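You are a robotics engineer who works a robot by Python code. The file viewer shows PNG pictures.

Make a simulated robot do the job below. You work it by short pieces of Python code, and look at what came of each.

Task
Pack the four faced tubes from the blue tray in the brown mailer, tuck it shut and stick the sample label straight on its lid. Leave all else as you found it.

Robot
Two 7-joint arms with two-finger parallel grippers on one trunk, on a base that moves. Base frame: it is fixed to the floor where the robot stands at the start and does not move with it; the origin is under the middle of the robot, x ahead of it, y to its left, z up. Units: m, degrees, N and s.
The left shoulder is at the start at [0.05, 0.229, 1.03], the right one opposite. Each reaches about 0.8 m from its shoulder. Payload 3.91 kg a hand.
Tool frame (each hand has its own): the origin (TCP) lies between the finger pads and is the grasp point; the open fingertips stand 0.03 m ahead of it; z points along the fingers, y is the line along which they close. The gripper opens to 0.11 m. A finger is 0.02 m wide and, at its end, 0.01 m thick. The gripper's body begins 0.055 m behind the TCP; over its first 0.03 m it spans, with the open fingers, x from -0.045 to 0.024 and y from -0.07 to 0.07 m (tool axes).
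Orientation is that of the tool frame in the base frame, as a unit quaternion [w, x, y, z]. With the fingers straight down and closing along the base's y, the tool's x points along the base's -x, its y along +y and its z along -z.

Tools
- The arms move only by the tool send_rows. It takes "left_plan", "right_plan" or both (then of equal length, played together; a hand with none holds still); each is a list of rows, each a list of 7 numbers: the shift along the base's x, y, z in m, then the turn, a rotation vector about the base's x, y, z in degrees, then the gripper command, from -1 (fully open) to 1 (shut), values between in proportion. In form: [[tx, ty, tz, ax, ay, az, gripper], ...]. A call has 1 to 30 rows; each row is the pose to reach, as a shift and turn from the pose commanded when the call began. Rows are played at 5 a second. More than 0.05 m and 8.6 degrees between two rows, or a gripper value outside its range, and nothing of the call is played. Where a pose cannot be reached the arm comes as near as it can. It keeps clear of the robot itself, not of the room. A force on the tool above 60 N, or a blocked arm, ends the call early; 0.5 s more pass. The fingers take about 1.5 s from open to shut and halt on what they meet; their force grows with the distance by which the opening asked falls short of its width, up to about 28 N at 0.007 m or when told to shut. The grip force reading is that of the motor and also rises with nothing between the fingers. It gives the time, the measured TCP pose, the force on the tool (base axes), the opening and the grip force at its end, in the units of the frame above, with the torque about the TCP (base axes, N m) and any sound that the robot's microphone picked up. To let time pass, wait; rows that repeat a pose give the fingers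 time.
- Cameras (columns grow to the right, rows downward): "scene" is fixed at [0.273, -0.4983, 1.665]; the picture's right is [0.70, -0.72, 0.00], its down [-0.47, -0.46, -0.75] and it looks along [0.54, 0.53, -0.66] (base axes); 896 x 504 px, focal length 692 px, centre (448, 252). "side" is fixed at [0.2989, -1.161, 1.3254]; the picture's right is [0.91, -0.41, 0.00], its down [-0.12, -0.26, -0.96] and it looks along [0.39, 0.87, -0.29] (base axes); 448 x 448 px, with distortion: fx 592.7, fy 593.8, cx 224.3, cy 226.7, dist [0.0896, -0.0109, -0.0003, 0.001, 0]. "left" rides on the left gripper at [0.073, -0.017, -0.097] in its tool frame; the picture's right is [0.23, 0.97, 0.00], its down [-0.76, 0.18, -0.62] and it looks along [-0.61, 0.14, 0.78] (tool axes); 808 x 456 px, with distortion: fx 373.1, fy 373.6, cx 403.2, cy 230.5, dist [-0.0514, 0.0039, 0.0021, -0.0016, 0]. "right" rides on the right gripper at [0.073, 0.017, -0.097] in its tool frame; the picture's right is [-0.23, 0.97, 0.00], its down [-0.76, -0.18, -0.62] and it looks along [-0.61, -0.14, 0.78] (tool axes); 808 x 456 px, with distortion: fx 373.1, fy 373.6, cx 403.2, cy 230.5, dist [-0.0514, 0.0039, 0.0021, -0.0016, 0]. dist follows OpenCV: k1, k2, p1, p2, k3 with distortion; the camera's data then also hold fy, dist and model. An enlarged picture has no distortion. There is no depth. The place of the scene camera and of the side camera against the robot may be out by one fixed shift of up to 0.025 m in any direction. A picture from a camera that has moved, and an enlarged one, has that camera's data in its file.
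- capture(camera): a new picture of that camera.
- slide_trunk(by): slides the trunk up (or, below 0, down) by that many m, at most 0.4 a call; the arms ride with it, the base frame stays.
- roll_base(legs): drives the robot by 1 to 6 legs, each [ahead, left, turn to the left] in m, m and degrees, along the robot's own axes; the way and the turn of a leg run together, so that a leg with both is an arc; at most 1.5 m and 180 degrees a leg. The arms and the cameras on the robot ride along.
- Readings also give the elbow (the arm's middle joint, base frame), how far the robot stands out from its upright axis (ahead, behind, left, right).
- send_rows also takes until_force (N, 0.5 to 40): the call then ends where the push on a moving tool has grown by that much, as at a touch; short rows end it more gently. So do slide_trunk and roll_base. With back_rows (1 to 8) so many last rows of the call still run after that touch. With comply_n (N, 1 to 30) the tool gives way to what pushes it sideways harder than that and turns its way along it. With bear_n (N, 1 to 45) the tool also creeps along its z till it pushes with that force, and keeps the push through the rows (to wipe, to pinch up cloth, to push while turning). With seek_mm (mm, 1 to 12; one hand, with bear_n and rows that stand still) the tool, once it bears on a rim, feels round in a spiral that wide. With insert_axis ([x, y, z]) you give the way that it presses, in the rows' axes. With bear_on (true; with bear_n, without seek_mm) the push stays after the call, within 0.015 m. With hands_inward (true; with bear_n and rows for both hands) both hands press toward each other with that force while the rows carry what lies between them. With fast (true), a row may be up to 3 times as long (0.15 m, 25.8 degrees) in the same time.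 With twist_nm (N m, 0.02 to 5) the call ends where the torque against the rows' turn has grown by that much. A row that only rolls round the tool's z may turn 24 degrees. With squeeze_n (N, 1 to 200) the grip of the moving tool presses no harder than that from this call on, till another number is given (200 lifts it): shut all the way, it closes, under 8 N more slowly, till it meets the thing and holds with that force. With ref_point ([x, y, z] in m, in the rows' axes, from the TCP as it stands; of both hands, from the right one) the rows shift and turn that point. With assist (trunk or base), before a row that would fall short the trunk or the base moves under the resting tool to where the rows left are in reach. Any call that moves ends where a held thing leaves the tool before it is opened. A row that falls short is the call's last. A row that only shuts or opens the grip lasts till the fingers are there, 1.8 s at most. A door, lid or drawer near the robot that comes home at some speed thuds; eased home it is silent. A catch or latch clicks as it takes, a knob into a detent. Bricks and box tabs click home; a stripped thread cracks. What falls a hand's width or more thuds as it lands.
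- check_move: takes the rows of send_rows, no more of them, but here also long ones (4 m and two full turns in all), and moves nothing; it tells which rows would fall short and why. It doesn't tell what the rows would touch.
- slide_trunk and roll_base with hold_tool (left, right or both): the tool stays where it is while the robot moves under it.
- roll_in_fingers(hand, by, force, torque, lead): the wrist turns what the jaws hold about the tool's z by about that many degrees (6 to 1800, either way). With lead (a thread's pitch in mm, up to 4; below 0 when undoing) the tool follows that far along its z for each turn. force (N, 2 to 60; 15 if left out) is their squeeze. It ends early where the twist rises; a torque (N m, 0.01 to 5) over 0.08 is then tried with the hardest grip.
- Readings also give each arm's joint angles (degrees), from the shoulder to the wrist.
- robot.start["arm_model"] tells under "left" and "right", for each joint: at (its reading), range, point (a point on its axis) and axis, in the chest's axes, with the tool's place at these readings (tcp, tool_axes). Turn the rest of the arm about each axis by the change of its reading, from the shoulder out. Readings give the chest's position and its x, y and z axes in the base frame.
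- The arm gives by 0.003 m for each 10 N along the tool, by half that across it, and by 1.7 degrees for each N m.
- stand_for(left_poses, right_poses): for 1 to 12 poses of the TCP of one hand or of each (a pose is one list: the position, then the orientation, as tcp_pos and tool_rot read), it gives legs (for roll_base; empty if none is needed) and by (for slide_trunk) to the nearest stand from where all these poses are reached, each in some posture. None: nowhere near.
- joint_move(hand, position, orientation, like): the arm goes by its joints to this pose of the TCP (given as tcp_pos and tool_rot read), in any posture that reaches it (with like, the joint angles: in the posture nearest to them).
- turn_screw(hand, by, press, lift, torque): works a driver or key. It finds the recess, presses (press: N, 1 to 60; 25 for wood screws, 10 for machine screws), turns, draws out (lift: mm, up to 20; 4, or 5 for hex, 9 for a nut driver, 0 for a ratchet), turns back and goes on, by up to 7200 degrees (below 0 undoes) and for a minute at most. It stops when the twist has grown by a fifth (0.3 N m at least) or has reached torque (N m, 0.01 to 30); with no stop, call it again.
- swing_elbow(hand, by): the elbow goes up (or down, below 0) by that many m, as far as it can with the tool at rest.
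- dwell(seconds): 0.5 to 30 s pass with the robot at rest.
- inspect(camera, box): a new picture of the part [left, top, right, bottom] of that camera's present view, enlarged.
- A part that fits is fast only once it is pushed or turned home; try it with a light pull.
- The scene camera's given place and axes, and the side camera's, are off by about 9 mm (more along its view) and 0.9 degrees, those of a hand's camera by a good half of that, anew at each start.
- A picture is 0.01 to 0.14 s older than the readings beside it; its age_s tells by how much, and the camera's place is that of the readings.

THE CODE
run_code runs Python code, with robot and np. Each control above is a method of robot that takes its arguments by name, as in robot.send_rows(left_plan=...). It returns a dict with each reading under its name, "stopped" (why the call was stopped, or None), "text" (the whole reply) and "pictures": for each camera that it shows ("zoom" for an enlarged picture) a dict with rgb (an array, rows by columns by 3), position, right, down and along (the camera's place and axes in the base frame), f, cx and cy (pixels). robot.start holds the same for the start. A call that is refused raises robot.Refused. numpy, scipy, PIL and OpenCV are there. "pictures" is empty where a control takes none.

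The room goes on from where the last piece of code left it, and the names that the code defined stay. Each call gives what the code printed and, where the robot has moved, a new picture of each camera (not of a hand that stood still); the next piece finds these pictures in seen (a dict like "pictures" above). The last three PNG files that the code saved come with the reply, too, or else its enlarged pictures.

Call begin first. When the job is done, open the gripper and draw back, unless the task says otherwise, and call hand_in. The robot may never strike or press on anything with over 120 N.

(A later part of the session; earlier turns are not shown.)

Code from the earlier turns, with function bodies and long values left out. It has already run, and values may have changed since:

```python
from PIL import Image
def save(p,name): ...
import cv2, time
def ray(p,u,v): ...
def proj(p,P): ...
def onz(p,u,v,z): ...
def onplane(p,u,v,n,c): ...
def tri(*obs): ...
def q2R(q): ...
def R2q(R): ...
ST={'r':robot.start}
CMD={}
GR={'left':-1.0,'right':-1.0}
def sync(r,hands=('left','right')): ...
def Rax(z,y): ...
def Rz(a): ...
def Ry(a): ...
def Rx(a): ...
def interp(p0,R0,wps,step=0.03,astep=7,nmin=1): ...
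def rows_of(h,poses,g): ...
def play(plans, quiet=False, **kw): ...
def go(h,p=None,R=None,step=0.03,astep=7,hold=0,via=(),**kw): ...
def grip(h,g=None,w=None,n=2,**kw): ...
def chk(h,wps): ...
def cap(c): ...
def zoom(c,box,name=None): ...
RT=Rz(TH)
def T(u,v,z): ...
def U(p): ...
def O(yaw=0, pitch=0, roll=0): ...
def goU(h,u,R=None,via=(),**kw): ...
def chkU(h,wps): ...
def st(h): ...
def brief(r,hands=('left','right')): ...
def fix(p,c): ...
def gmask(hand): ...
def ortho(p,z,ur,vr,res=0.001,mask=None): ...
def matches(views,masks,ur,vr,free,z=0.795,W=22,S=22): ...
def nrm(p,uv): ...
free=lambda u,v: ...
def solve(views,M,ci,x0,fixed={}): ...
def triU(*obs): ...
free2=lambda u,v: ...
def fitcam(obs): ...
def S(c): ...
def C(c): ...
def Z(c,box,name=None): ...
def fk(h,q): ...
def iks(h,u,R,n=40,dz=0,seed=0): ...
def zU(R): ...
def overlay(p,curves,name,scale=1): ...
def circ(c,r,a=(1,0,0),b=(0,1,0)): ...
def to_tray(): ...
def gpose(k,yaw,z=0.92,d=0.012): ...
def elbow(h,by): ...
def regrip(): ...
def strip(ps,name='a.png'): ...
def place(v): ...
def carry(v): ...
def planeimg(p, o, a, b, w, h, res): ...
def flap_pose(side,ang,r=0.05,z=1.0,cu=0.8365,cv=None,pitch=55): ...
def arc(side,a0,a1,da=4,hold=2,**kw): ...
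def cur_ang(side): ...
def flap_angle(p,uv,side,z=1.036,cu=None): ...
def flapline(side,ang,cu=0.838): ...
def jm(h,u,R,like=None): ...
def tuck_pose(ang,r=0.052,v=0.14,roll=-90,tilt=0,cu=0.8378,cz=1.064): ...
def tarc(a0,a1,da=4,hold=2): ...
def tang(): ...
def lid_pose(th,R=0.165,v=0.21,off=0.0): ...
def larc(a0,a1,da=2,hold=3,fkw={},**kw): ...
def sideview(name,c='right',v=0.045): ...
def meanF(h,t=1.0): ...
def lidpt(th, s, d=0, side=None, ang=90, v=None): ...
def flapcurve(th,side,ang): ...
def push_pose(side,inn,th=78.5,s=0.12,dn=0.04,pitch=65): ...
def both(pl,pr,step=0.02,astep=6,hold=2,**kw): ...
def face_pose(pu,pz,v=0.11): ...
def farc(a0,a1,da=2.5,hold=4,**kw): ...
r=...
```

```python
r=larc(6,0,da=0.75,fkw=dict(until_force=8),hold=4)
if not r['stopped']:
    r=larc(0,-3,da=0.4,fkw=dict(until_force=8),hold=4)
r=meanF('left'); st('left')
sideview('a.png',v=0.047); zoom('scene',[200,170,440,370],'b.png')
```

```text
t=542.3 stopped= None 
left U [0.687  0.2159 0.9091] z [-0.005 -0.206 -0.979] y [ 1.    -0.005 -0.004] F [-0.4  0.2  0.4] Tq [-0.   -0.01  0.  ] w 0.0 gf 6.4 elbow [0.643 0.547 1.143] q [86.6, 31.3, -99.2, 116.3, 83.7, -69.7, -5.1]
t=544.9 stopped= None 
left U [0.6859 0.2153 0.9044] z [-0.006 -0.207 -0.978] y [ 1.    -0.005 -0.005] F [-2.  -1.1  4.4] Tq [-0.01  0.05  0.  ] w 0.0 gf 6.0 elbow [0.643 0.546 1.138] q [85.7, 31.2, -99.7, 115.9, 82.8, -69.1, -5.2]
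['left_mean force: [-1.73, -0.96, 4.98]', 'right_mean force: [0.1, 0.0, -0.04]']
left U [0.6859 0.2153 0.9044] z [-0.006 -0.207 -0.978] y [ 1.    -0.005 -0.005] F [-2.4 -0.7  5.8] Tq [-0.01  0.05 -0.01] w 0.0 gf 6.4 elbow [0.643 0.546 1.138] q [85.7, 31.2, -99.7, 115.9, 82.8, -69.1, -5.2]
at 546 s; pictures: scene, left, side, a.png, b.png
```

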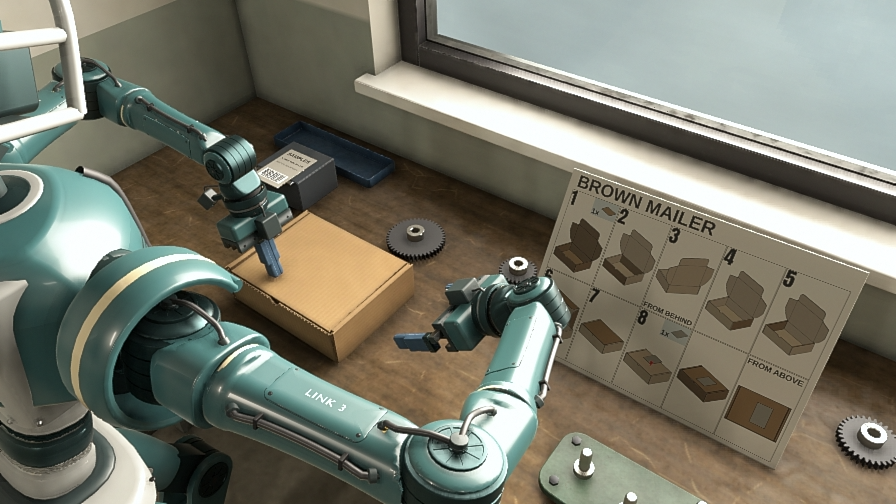

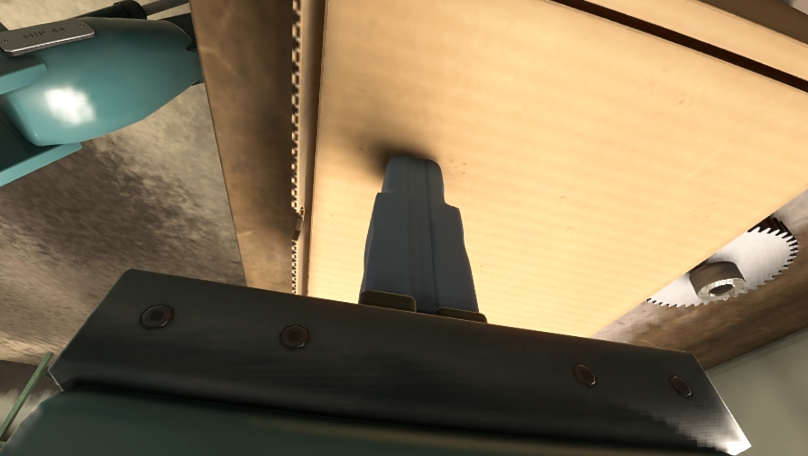

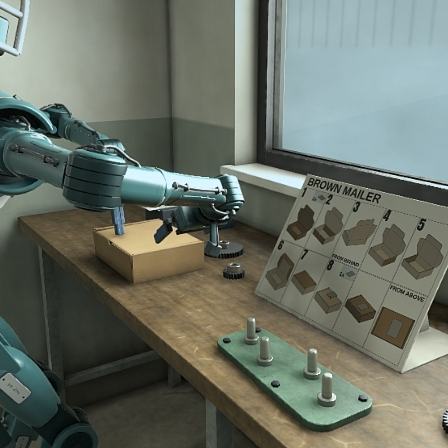

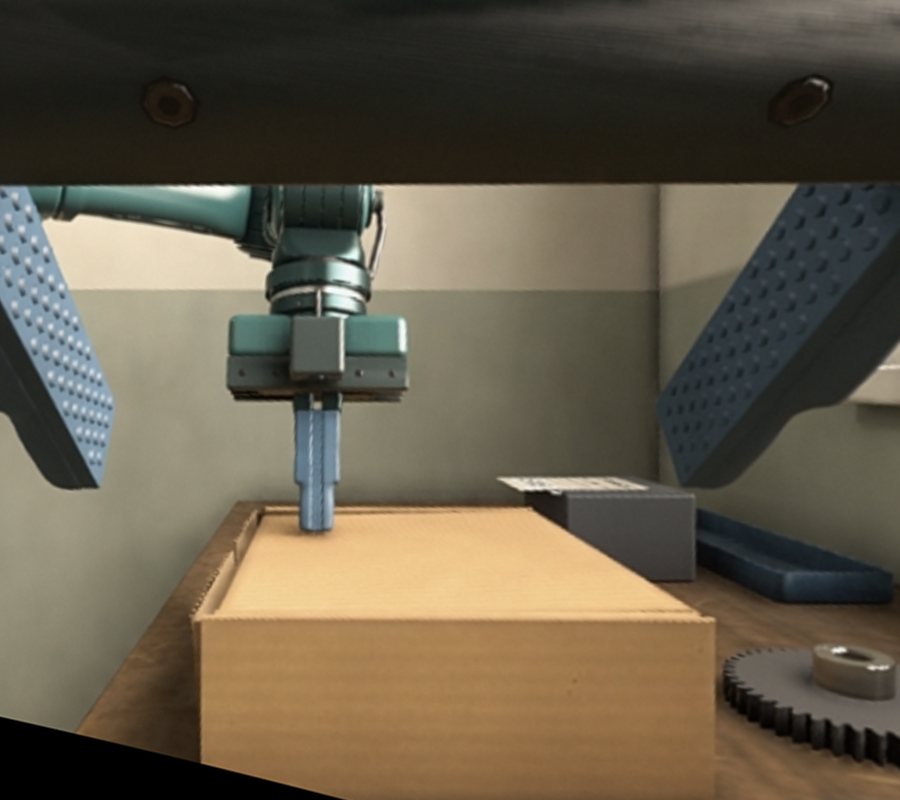

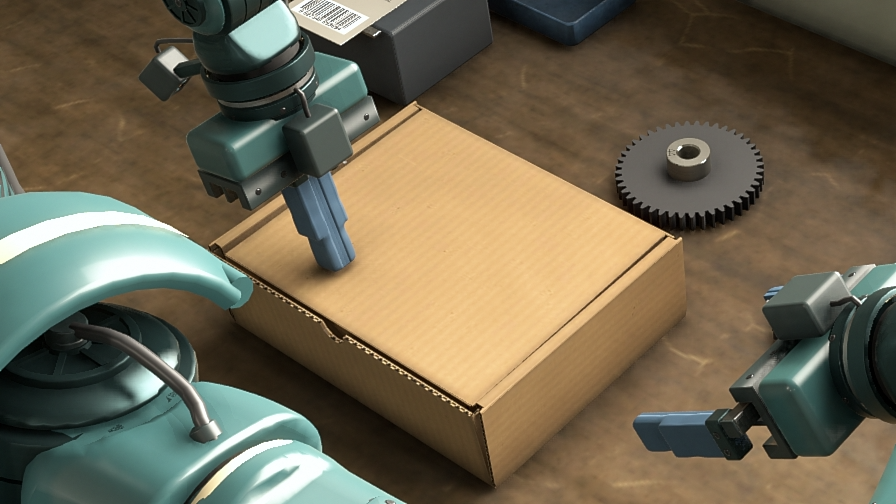

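```python
u=U(CMD['left'][0])
goU('left',u+[0,0,0.035],step=0.004,hold=2)
goU('left',(0.70,0.17,1.05),O(0,-12),step=0.02,hold=2,quiet=True)
grip('left',g=-1,quiet=True)
r=robot.dwell(seconds=5); print(r['text'][-120:])
sideview('a.png',v=0.047); zoom('scene',[200,170,440,370],'b.png')
p=C('left'); im,_=ortho(p,0.877,(0.6,0.88),(0.0,0.34),0.0004); Image.fromarray(im).save('c.png')
```

```text
t=548.3 stopped= None 
left U [0.6861 0.2159 0.9367] z [-0.006 -0.204 -0.979] y [ 1.    -0.006 -0.005] F [ 0.3 -0.5  0. ] Tq [ 0.03 -0.   -0.03] w 0.0 gf 6.1 elbow [0.64  0.55  1.158] q [89.3, 31.8, -96.9, 117.3, 87.4, -72.1, -5.0]
92]
chest position: [0.292, 0.2198, 1.1619]
chest axes: [[0.9879, 0.1553, 0.0], [-0.1553, 0.9879, 0.0], [0.0, 0.0, 1.0]]
at 559 s; pictures: scene, left, side, a.png, b.png, c.png
```

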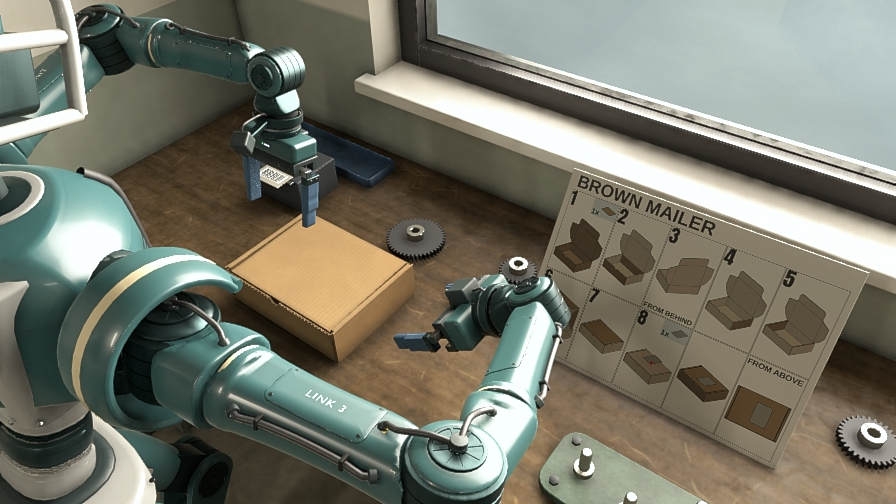

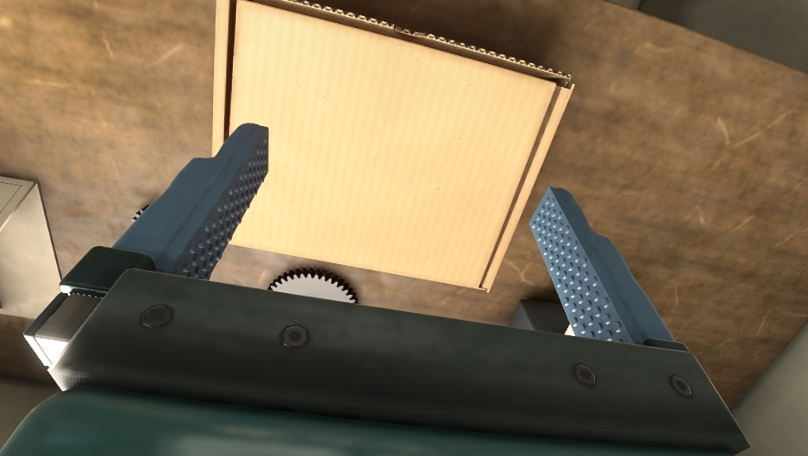

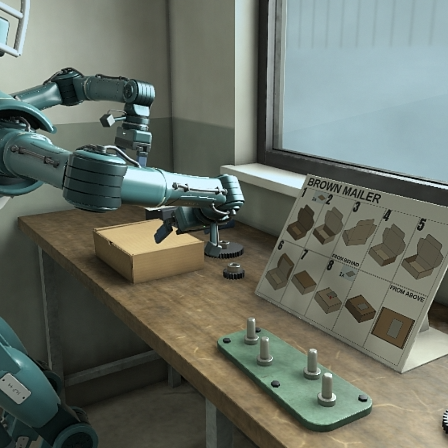

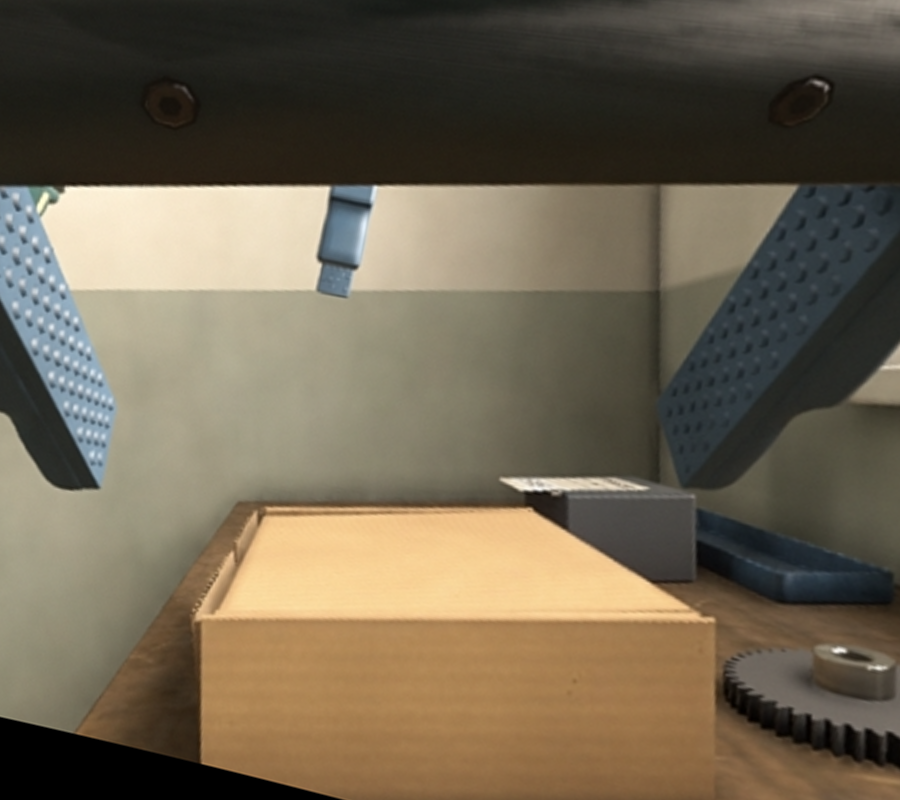

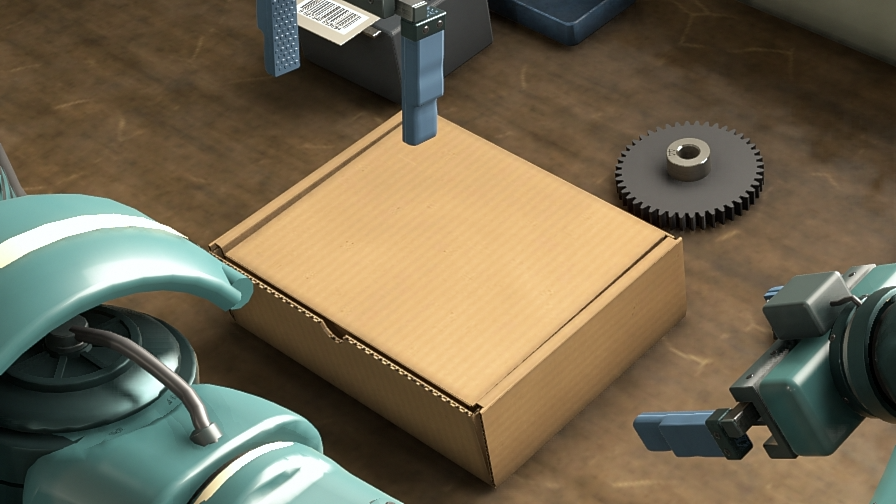

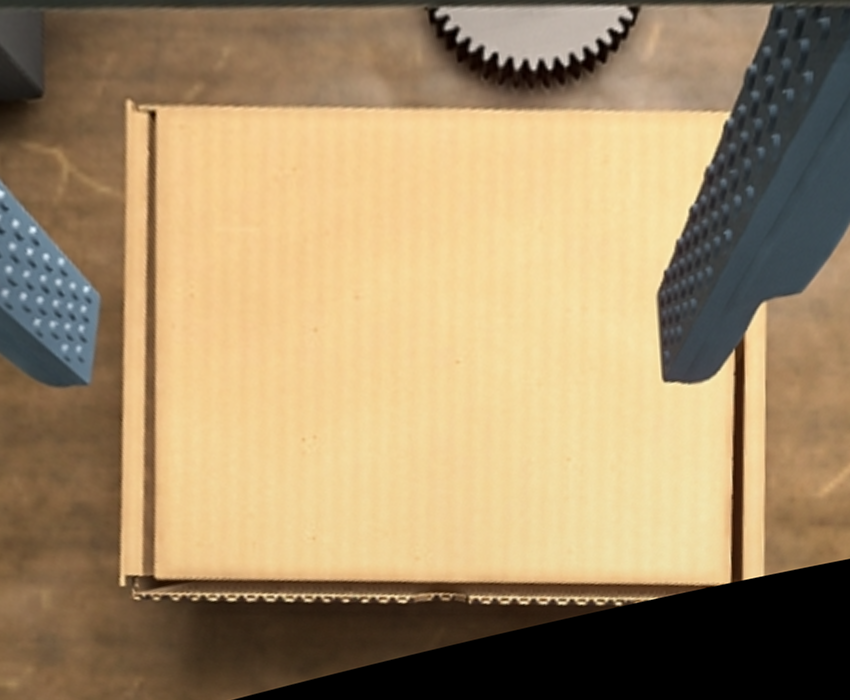

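```python
grip('left',g=1,n=3,quiet=True)
RW=O(0,8)
def wall_pose(pu,pz,v=0.20): return np.array([pu,v,pz])-(RT.inv()*RW).apply([-0.010,0,0.028]),RW
goU('left',*wall_pose(0.625,0.867),via=[wall_pose(0.625,0.93)],step=0.015,hold=2)
r=goU('left',*wall_pose(0.6455,0.867),step=0.0015,hold=4,until_force=6)
meanF('left')
sideview('a.png',v=0.047)
goU('left',*wall_pose(0.628,0.869),step=0.004,hold=2)
sideview('b.png',v=0.047)
```

```text
t=565.9 stopped= None 
left U [0.6126 0.2016 0.8955] z [ 0.14  -0.004 -0.99 ] y [-0.004  1.    -0.005] F [-1.6  0.4 -0.1] Tq [ 0.01 -0.    0.01] w 0.0001 gf 0.0 elbow [0.671 0.465 1.198] q [98.1, 14.9, -113.2, 127.5, 75.4, -71.5, 114.9]
t=569.7 stopped= None 
left U [0.6309 0.199  0.8941] z [ 0.134 -0.002 -0.991] y [-0.002  1.    -0.002] F [-3.9  0.9  0.5] Tq [-0.    0.13  0.03] w 0.0001 gf 0.1 elbow [0.67  0.471 1.194] q [97.8, 15.8, -113.2, 124.3, 76.5, -70.8, 110.6]
['left_mean force: [-3.86, -0.53, -0.07]', 'right_mean force: [0.14, -0.12, -0.02]']
t=572.2 stopped= None 
left U [0.6177 0.2    0.8974] z [ 0.142 -0.002 -0.99 ] y [-0.002  1.    -0.003] F [-0.1 -0.1 -0.2] Tq [-0.01  0.01 -0.04] w 0.0001 gf 0.1 elbow [0.673 0.469 1.2  ] q [98.8, 15.0, -113.3, 127.0, 76.1, -71.1, 114.1]
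at 572 s; pictures: scene, left, side, a.png, b.png
```

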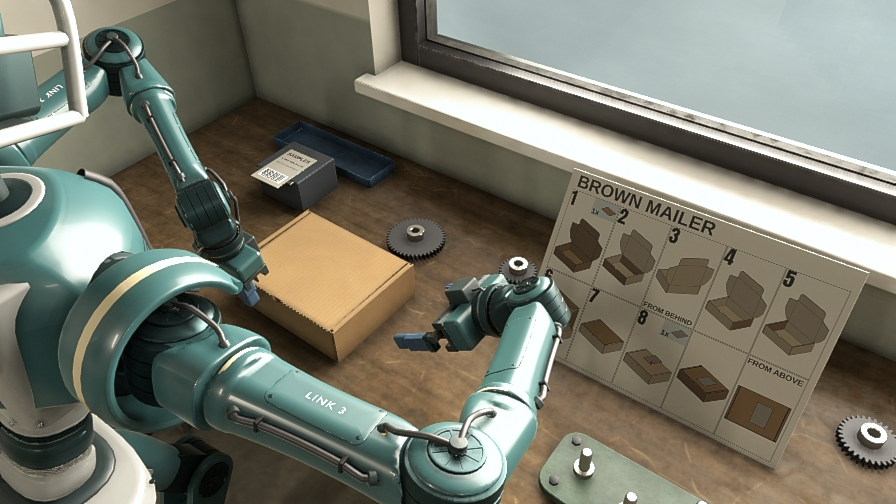

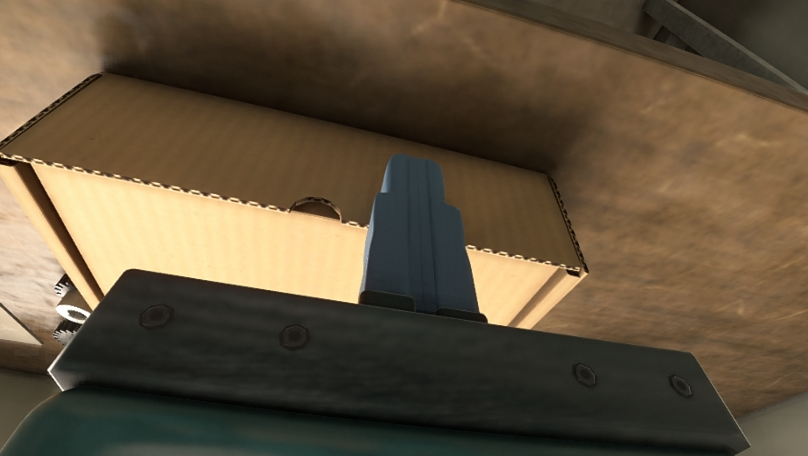

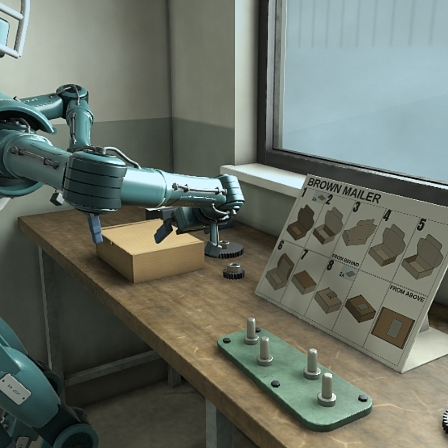

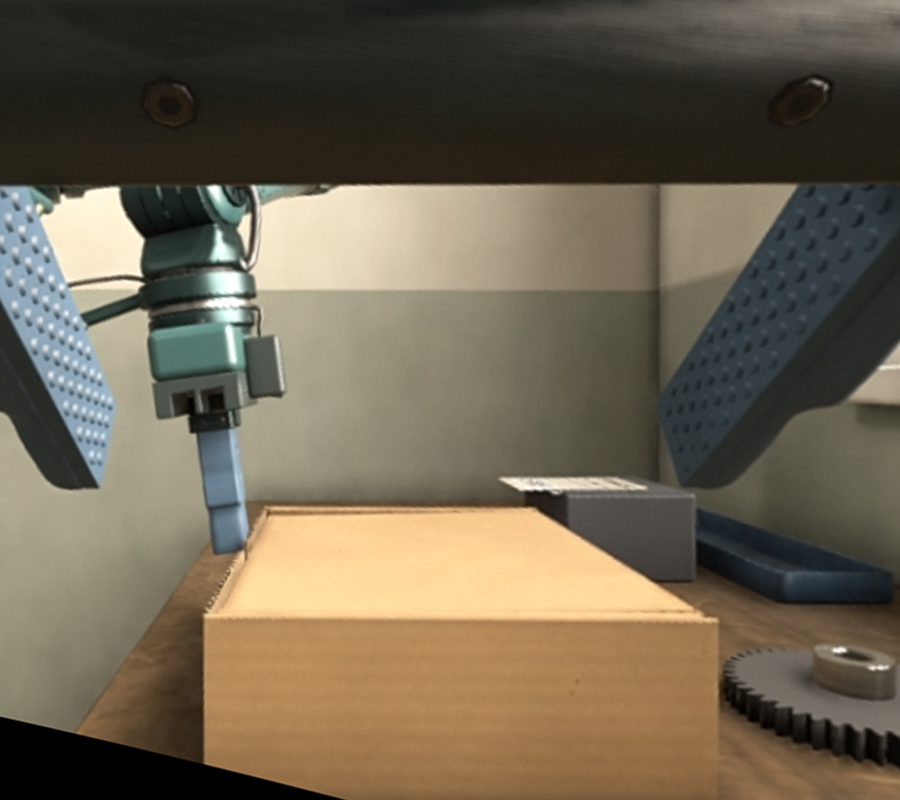

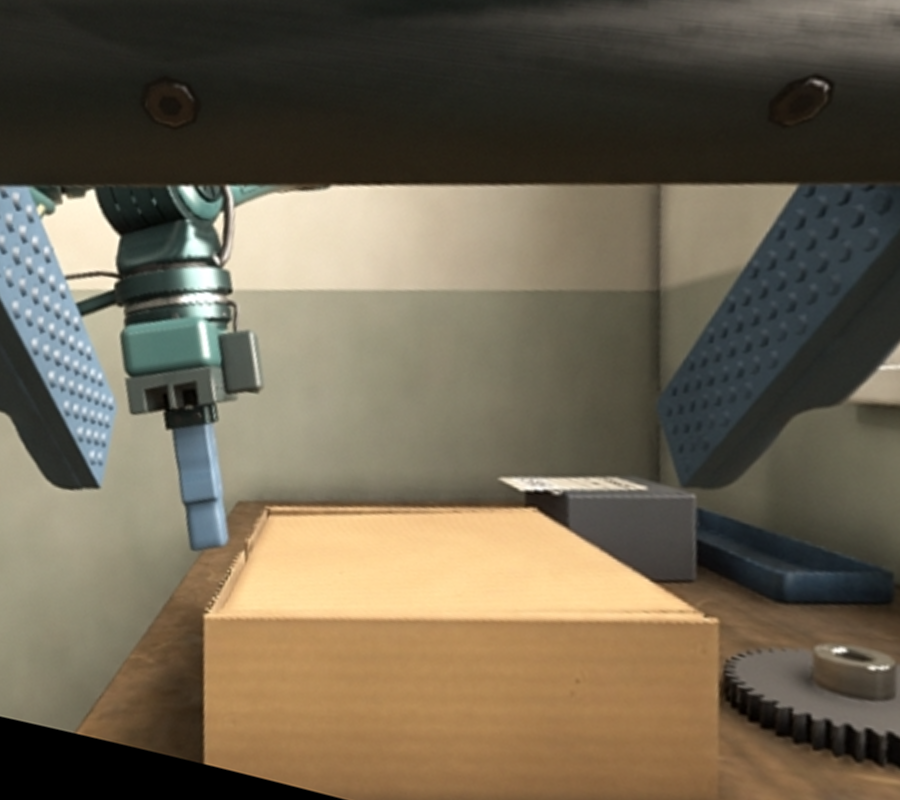

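```python
GR['left']=-1
goU('left',(0.70,0.38,1.02),O(0,10),via=[((0.61,0.21,0.98),RW)],step=0.02,quiet=True)
goU('right',(0.72,-0.10,1.05),O(60,30),step=0.02,quiet=True)
r=robot.roll_base(legs=[[-0.12,0,0]]); sync(r); brief(r); print(U([*r['robot x, y, heading'][:2],0]),r['robot x, y, heading'])
goU('left',(0.84,0.445,0.99),O(0,10),step=0.02,hold=3)
pl1=C('left')
im,_=ortho(pl1,0.875,(0.83,1.01),(0.35,0.51),0.0002); Image.fromarray(im).save('a.png')
goU('left',(0.84,0.52,0.95),O(-55,40),step=0.02,hold=3)
pl2=C('left'); px=proj(pl2,T(0.88,0.44,0.875))[0]
zl2=Z('left',[px[0]-100,px[1]-60,px[0]+100,px[1]+60]); Image.fromarray(zl2['rgb'][::-1,::-1]).save('b.png')
```

```text
t=578.8 stopped= None 
left U [0.5813 0.3813 1.0221] z [ 0.172  0.001 -0.985] y [-0.003  1.     0.001] F [-0.4  0.2  0.2] Tq [-0.02  0.01 -0.01] w 0.1096 gf 0.0 elbow [0.42  0.655 1.23 ] q [112.8, 56.9, -105.6, 127.9, 92.7, -82.0, 69.5]
right U [ 0.6005 -0.1005  1.0495] z [ 0.253  0.429 -0.868] y [-0.866  0.5   -0.005] F [ 0.3 -0.5  0.2] Tq [-0.02 -0.05  0.01] w 0.1098 gf 0.1 elbow [ 0.317 -0.361  1.164] q [90.6, 82.2, -79.9, 122.4, 105.4, -70.8, -19.7]
[0.1988 0.1736 0.    ] [0.1706, 0.2014, 9.1]
t=583.0 stopped= None 
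left U [0.8411 0.444  0.9901] z [ 0.172  0.001 -0.985] y [-0.003  1.     0.001] F [ 0.3  0.1 -0.6] Tq [-0.03  0.   -0.02] w 0.1096 gf 0.1 elbow [0.523 0.541 1.193] q [97.4, 30.1, -102.9, 54.3, 96.6, -77.3, 23.3]
t=585.4 stopped= None 
left U [0.8419 0.52   0.9491] z [ 0.366 -0.526 -0.768] y [ 0.82   0.572 -0.001] F [0.6 0.7 0.1] Tq [ 0.02 -0.    0.02] w 0.1096 gf 0.1 elbow [0.473 0.613 1.121] q [79.1, 46.2, -81.5, 49.4, 118.8, -63.3, -62.4]
at 585 s; pictures: scene, right, left, side, a.png, b.png
```

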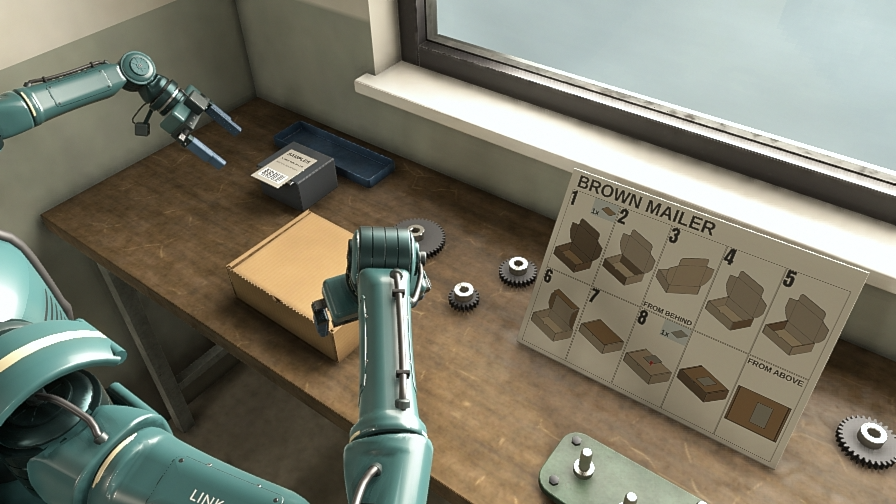

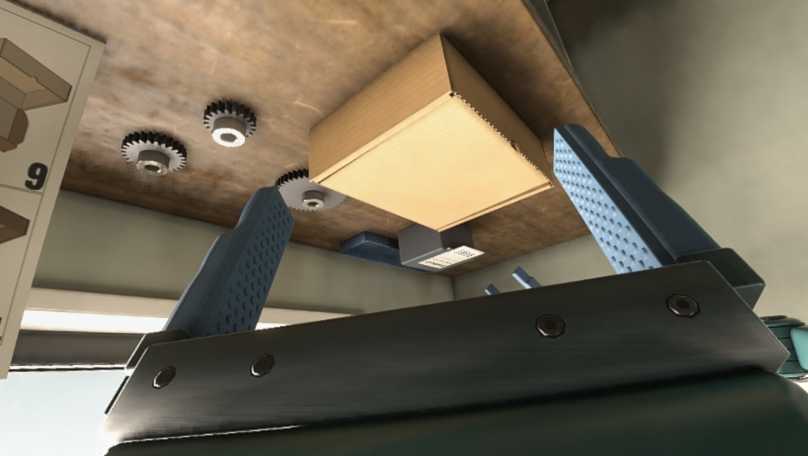

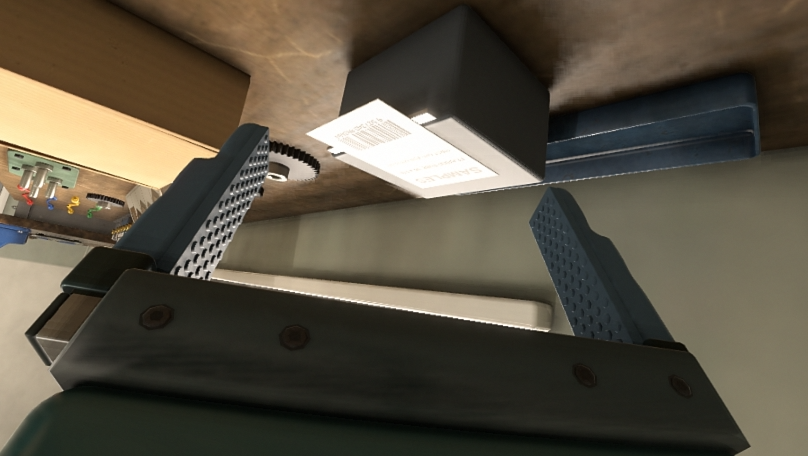

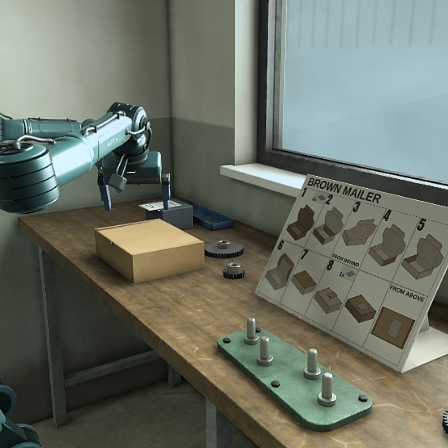

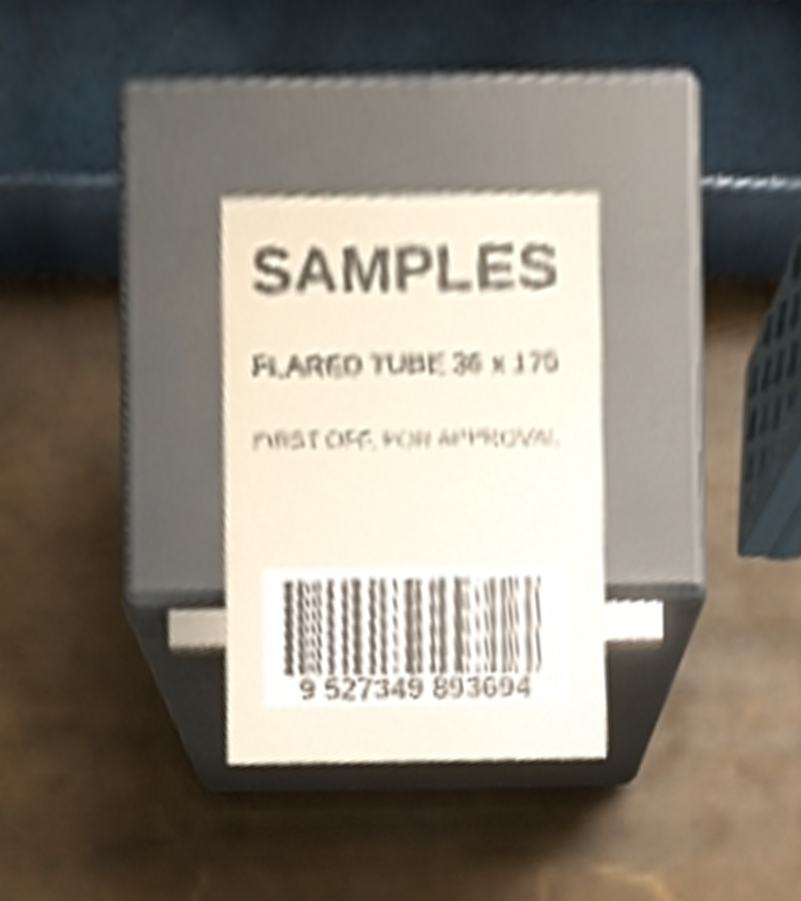

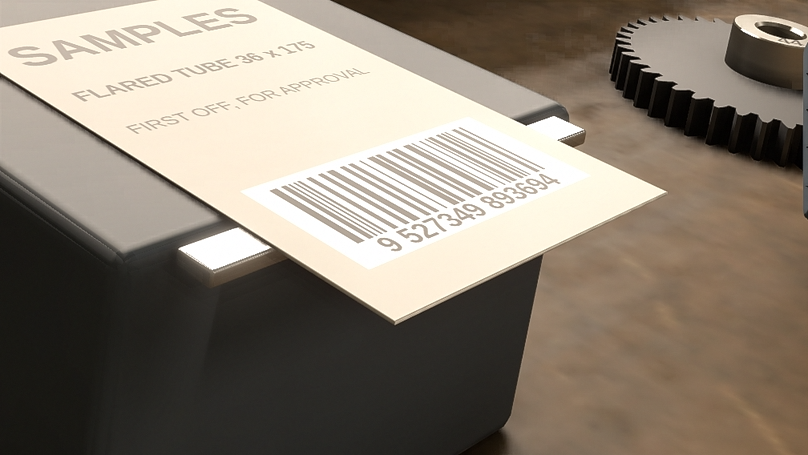

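```python
def o2p(p,x,y,z=0.875,u1=1.01,v1=0.51,res=0.0002): return proj(p,T(u1-y*res,v1-x*res,z))[0]
fl=lambda x,y:(807-x,454-y)
print(zl2['rgb'].shape)
print('near L',triU((pl1,*o2p(pl1,228,764)),(zl2,*fl(395,321))))
print('near R',triU((pl1,*o2p(pl1,607,756)),(zl2,*fl(667,191))))
print('far L',triU((pl1,*o2p(pl1,221,196)),(pl2,499,176)))
print('far R',triU((pl1,*o2p(pl1,598,191)),(pl2,422,188)))
print('bar front L',triU((pl1,*o2p(pl1,168,645)),(zl2,*fl(213,272))))
print('bar front R',triU((pl1,*o2p(pl1,662,637)),(zl2,*fl(585,131))))
# sheet top view
H=cv2.getPerspectiveTransform(np.float32([(494,158),(699,149),(715,299),(508,307)]),np.float32([(0,0),(0.258,0),(0.258,0.196),(0,0.196)]))
L=cv2.perspectiveTransform(np.float32([[(584,185),(645,182),(654,269),(593,272)]]),H)[0]; print(L,L.mean(0)-[0.129,0.098])
```

```text
(455, 808, 3)
near L (array([0.8583, 0.4647, 0.8757]), [0.0014, 0.0014])
near R (array([0.8597, 0.3889, 0.8757]), [0.0012, 0.0012])
far L (array([0.9721, 0.4664, 0.8757]), [0.0015, 0.0015])
far R (array([0.9733, 0.3906, 0.875 ]), [0.0011, 0.0011])
bar front L (array([0.8825, 0.477 , 0.8747]), [0.0011, 0.0011])
bar front R (array([0.8842, 0.3776, 0.8744]), [0.0011, 0.0011])
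[[0.1099 0.0407]
 [0.1865 0.0402]
 [0.1865 0.1541]
 [0.1103 0.1549]] [ 0.0193 -0.0005]
at 585 s; pictures: none, as the robot has not moved
```

```python
for roll in (90,-90):
    print('roll',roll,(RT.inv()*O(0,90,roll)).as_matrix()[:,0].round(2))
    chkU('left',[((0.80,0.46,1.0),O(-10,50,roll/2)),((0.80,0.427,0.93),O(0.9,85,roll)),((0.80,0.427,0.8755),O(0.9,90,roll)),((0.847,0.427,0.8755),O(0.9,90,roll)),((0.78,0.427,0.93),O(0,90,roll)),((0.675,0.145,0.93),O(0,85,roll)),((0.675,0.145,0.90),O(0,78,roll)),((0.63,0.145,0.905),O(0,78,roll))])
    for u,R in [((0.847,0.427,0.8755),O(0.9,90,roll)),((0.675,0.145,0.90),O(0,78,roll))]:
        for e,q in iks('left',u,R,n=16):
            if e[2]>0.95 and e[1]>0.3: print('  ',e.round(2),q.round(0))
        print()
```

```text
roll 90 [-0. -1. -0.]
every row is in reach
   [0.48 0.58 1.06] [  69.   38. -113.   78.  -41.  -58. -133.]
   [0.45 0.59 1.02] [  57.   40.  -93.   78.  -48.  -51. -142.]
   [0.44 0.59 1.01] [  52.   40.  -86.   78.  -50.  -48. -145.]
   [0.44 0.59 1.  ] [ 49.  40. -81.  78. 129.  46.  33.]

   [0.54 0.31 1.19] [  98.  -16. -143.  102. -156.   94.   59.]
   [0.52 0.44 1.01] [  62.   10. -105.  102.  -18.  -96. -167.]
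   [0.5  0.44 0.99] [  57.   11. -100.  102.  -23.  -94. -172.]
   [0.5  0.44 0.99] [  57.   11. -100.  102.  -23.  -94. -172.]

roll -90 [ 0.  1. -0.]
every row is in reach
   [0.54 0.3  1.12] [  86.  -21.  146.   78. -159.   70.  -63.]
   [0.41 0.58 0.97] [  39.   37.  -63.   78.  123.   39. -155.]

   [0.55 0.34 1.16] [  93.  -10. -137.  102. -163.   97. -129.]
   [0.55 0.34 1.16] [  92.   -9. -137.  102. -164.   97. -130.]
   [0.55 0.34 1.16] [  92.   -9. -137.  102. -164.   97. -130.]
at 585 s; pictures: scene, side
```

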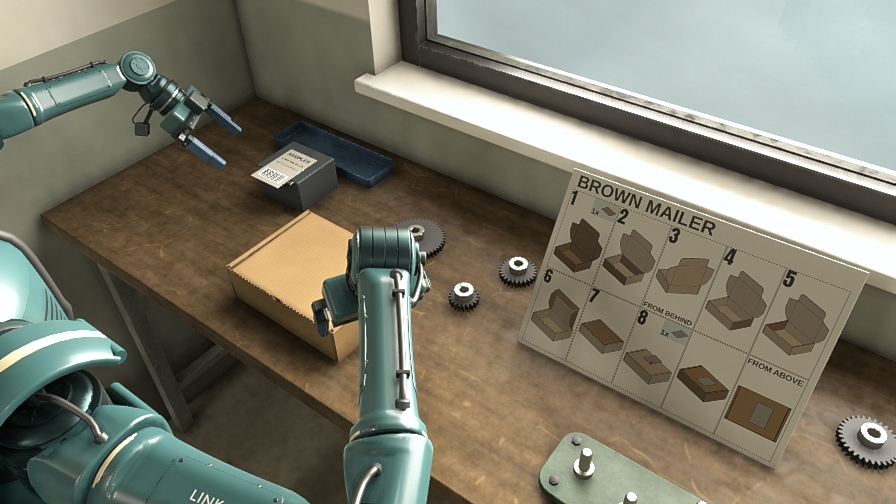

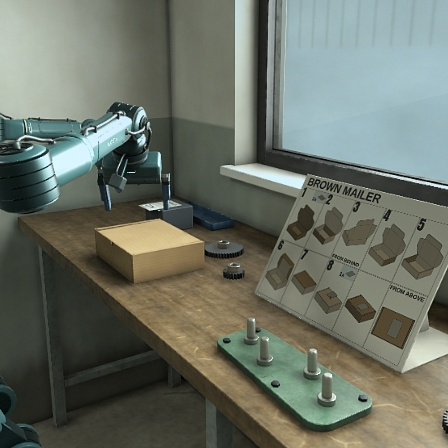

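```python
goU('right',(0.66,-0.16,1.08),O(40,20),step=0.02,quiet=True)
goU('left',(0.68,0.185,1.10),O(-8,-12),via=[((0.76,0.42,1.05),O(-20,15))],step=0.02,hold=3)
pt1=C('left'); im,_=ortho(pt1,0.876,(0.62,0.86),(0.01,0.32),0.0003); Image.fromarray(im).save('a.png')
```

```text
t=591.9 stopped= None 
left U [0.6758 0.1845 1.0993] z [-0.202  0.032 -0.979] y [0.14  0.99  0.003] F [-0.5  0.5  0.5] Tq [-0.02 -0.03 -0.03] w 0.1096 gf 0.1 elbow [0.54  0.423 1.256] q [108.0, 7.2, -95.3, 66.4, 116.8, -102.0, 51.8]
at 592 s; pictures: scene, right, left, side, a.png
```

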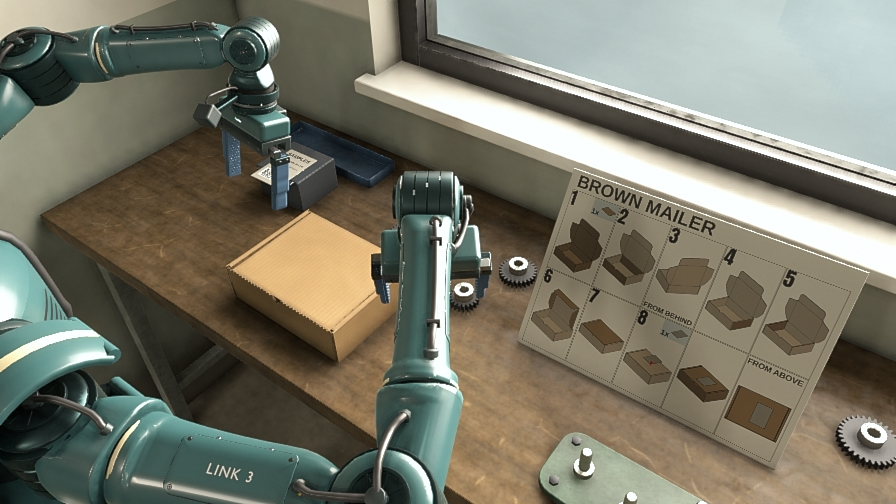

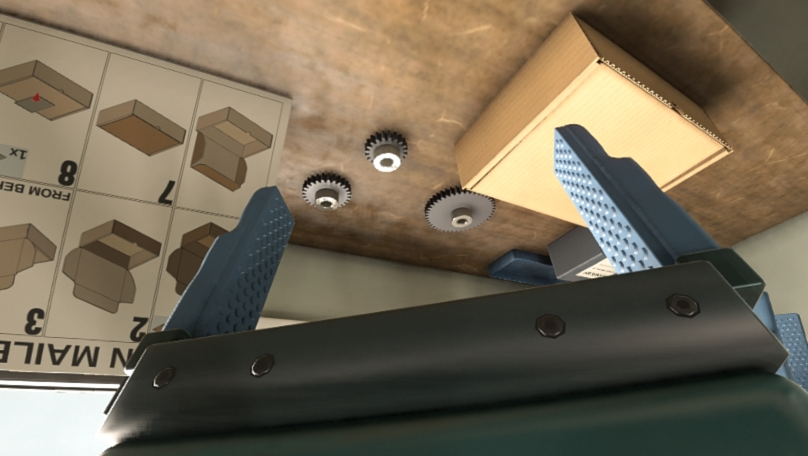

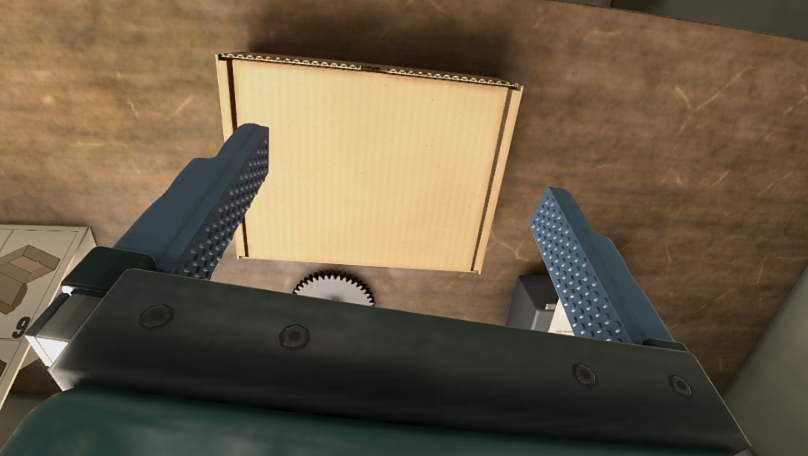

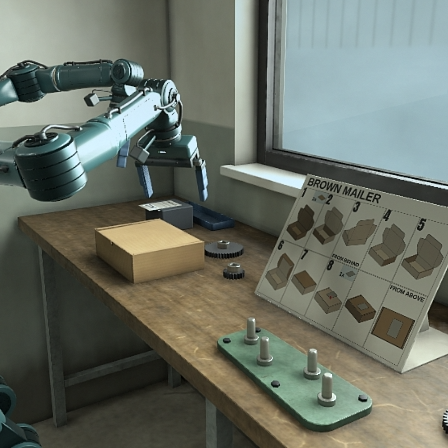

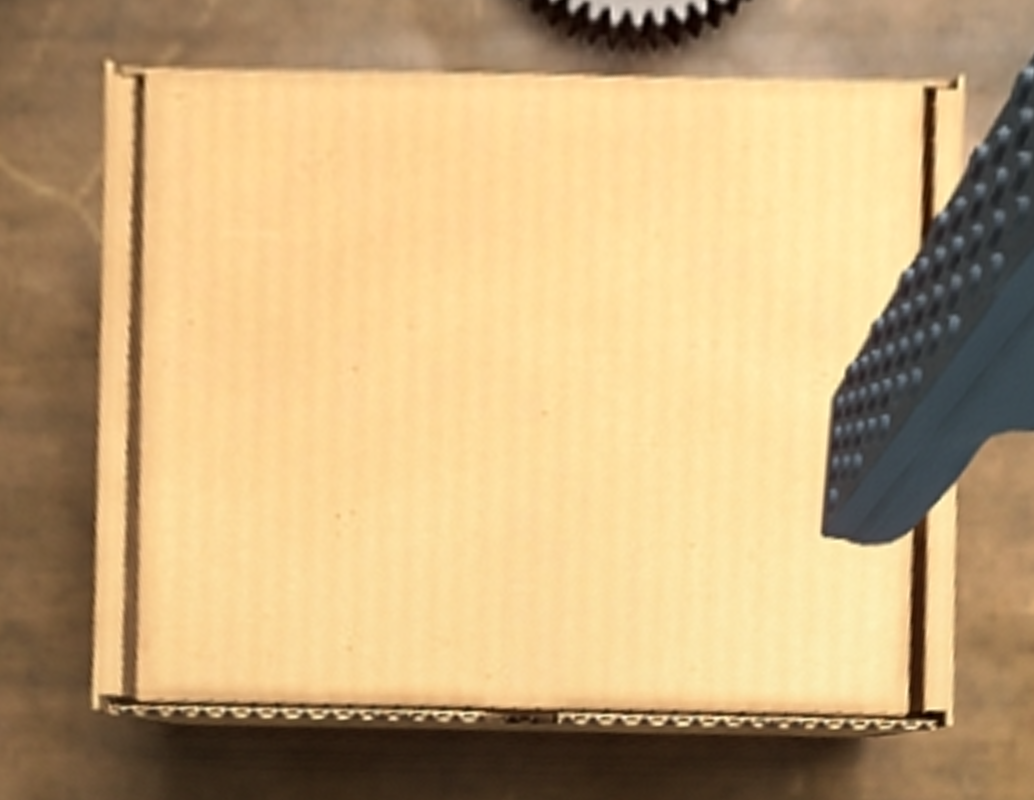

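```python
BOXC=np.array([0.742,0.1613]); BYAW=-1.05
RB=O(0.9,90,-90)
GR['left']=1-2*0.03/0.11
goU('left',(0.80,0.426,0.93),O(0.9,85,-90),via=[((0.74,0.38,1.06),O(-10,15,-10)),((0.80,0.44,1.0),O(-5,50,-45))],step=0.02,hold=1)
e=ST['r']['left_elbow'][2]
r=goU('left',(0.81,0.426,0.8757),RB,step=0.008,hold=3,until_force=6)
zoom('side',[90,170,210,260],'a.png'); zoom('scene',[130,110,350,260],'b.png')
```

```text
t=597.5 stopped= None 
left U [0.7997 0.4274 0.9287] z [ 0.996  0.013 -0.089] y [0.089 0.003 0.996] F [0.6 0.3 0.1] Tq [ 0.    0.   -0.02] w 0.0304 gf 0.1 elbow [0.455 0.629 1.105] q [76.9, 49.1, -114.1, 99.9, -29.9, -59.8, 33.5]
t=600.5 stopped= None 
left U [0.809  0.4255 0.8756] z [ 1.     0.012 -0.006] y [ 0.006 -0.002  1.   ] F [-0.2 -0.1  0.2] Tq [-0.    0.04 -0.02] w 0.0304 gf 0.0 elbow [0.467 0.601 1.068] q [69.3, 42.5, -115.3, 87.6, -40.9, -63.3, 44.3]
at 601 s; pictures: scene, left, side, a.png, b.png
```

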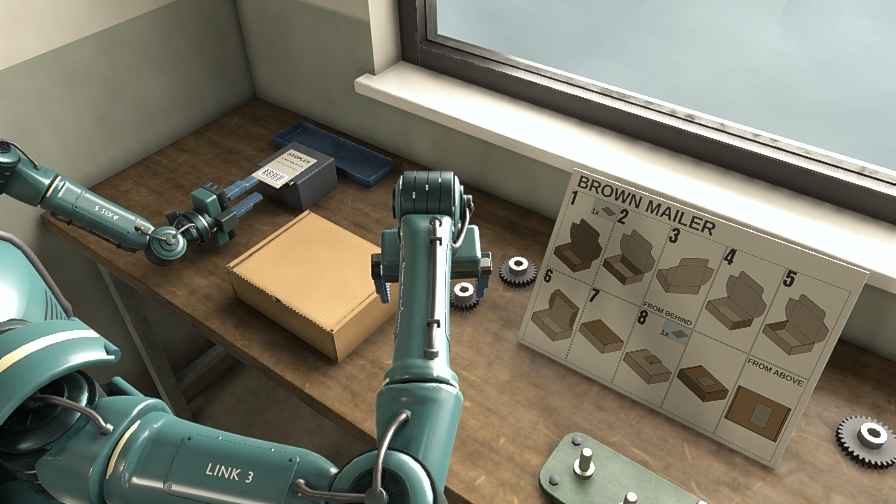

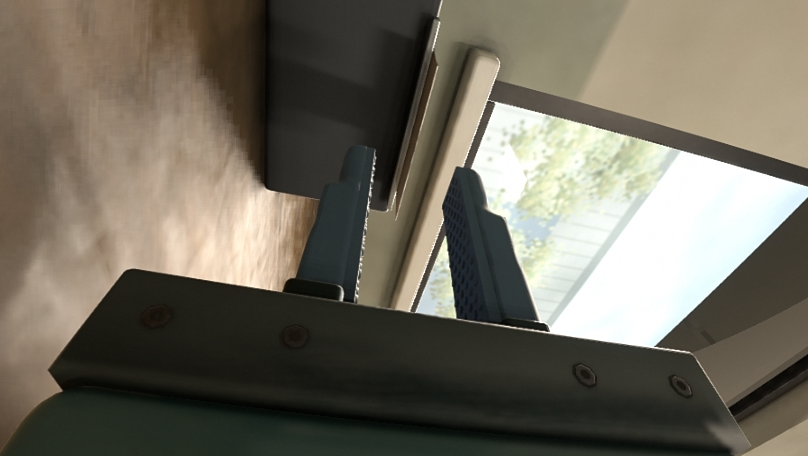

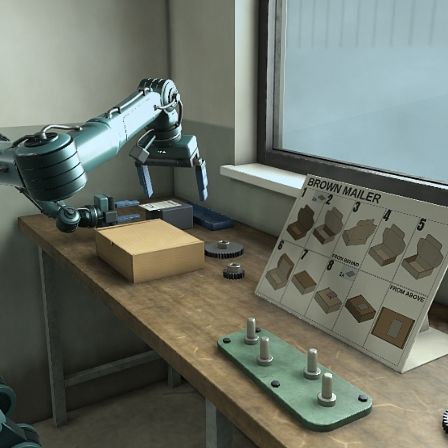

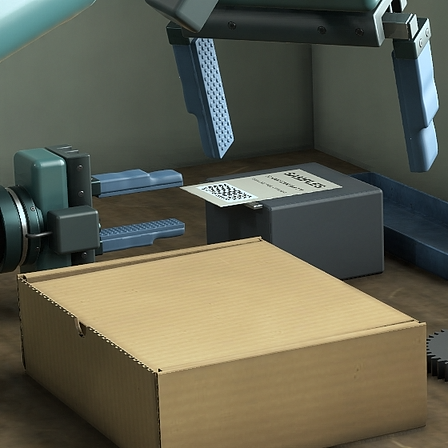

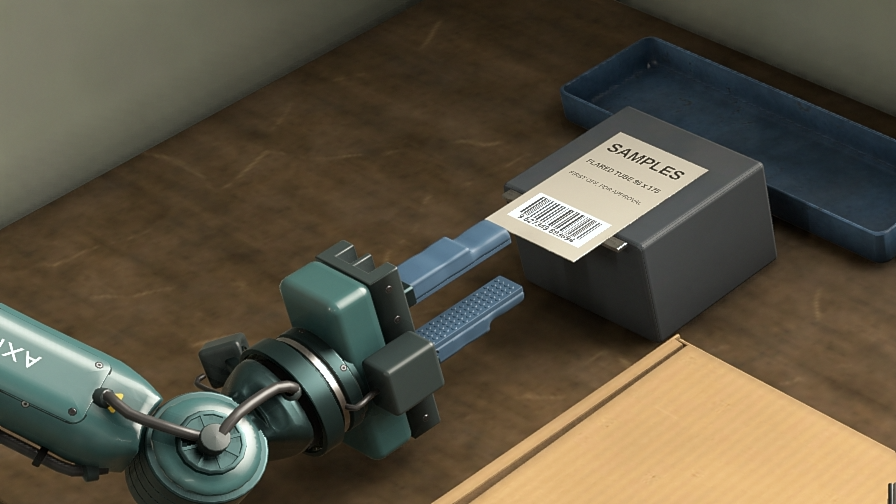

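```python
r=goU('left',(0.848,0.4265,0.8757),RB,step=0.006,hold=3,until_force=5)
zl=Z('left',[300,20,520,280])
overlay(zl,[[(0.8583,0.4647,0.8757),(0.8597,0.3889,0.8757)],[(0.8583,0.4647,0.8757),(0.883,0.465,0.8757)]],'a.png',1.5)
zoom('scene',[200,130,340,230],'b.png')
```

```text
t=602.8 stopped= None 
left U [0.8477 0.4264 0.8767] z [ 1.     0.012 -0.006] y [ 0.006 -0.002  1.   ] F [-0.4 -0.6 -0.1] Tq [-0.04  0.02  0.01] w 0.0304 gf 0.2 elbow [0.484 0.58  1.072] q [70.3, 37.9, -114.8, 77.9, -39.9, -57.9, 47.3]
at 603 s; pictures: scene, left, side, a.png, b.png
```

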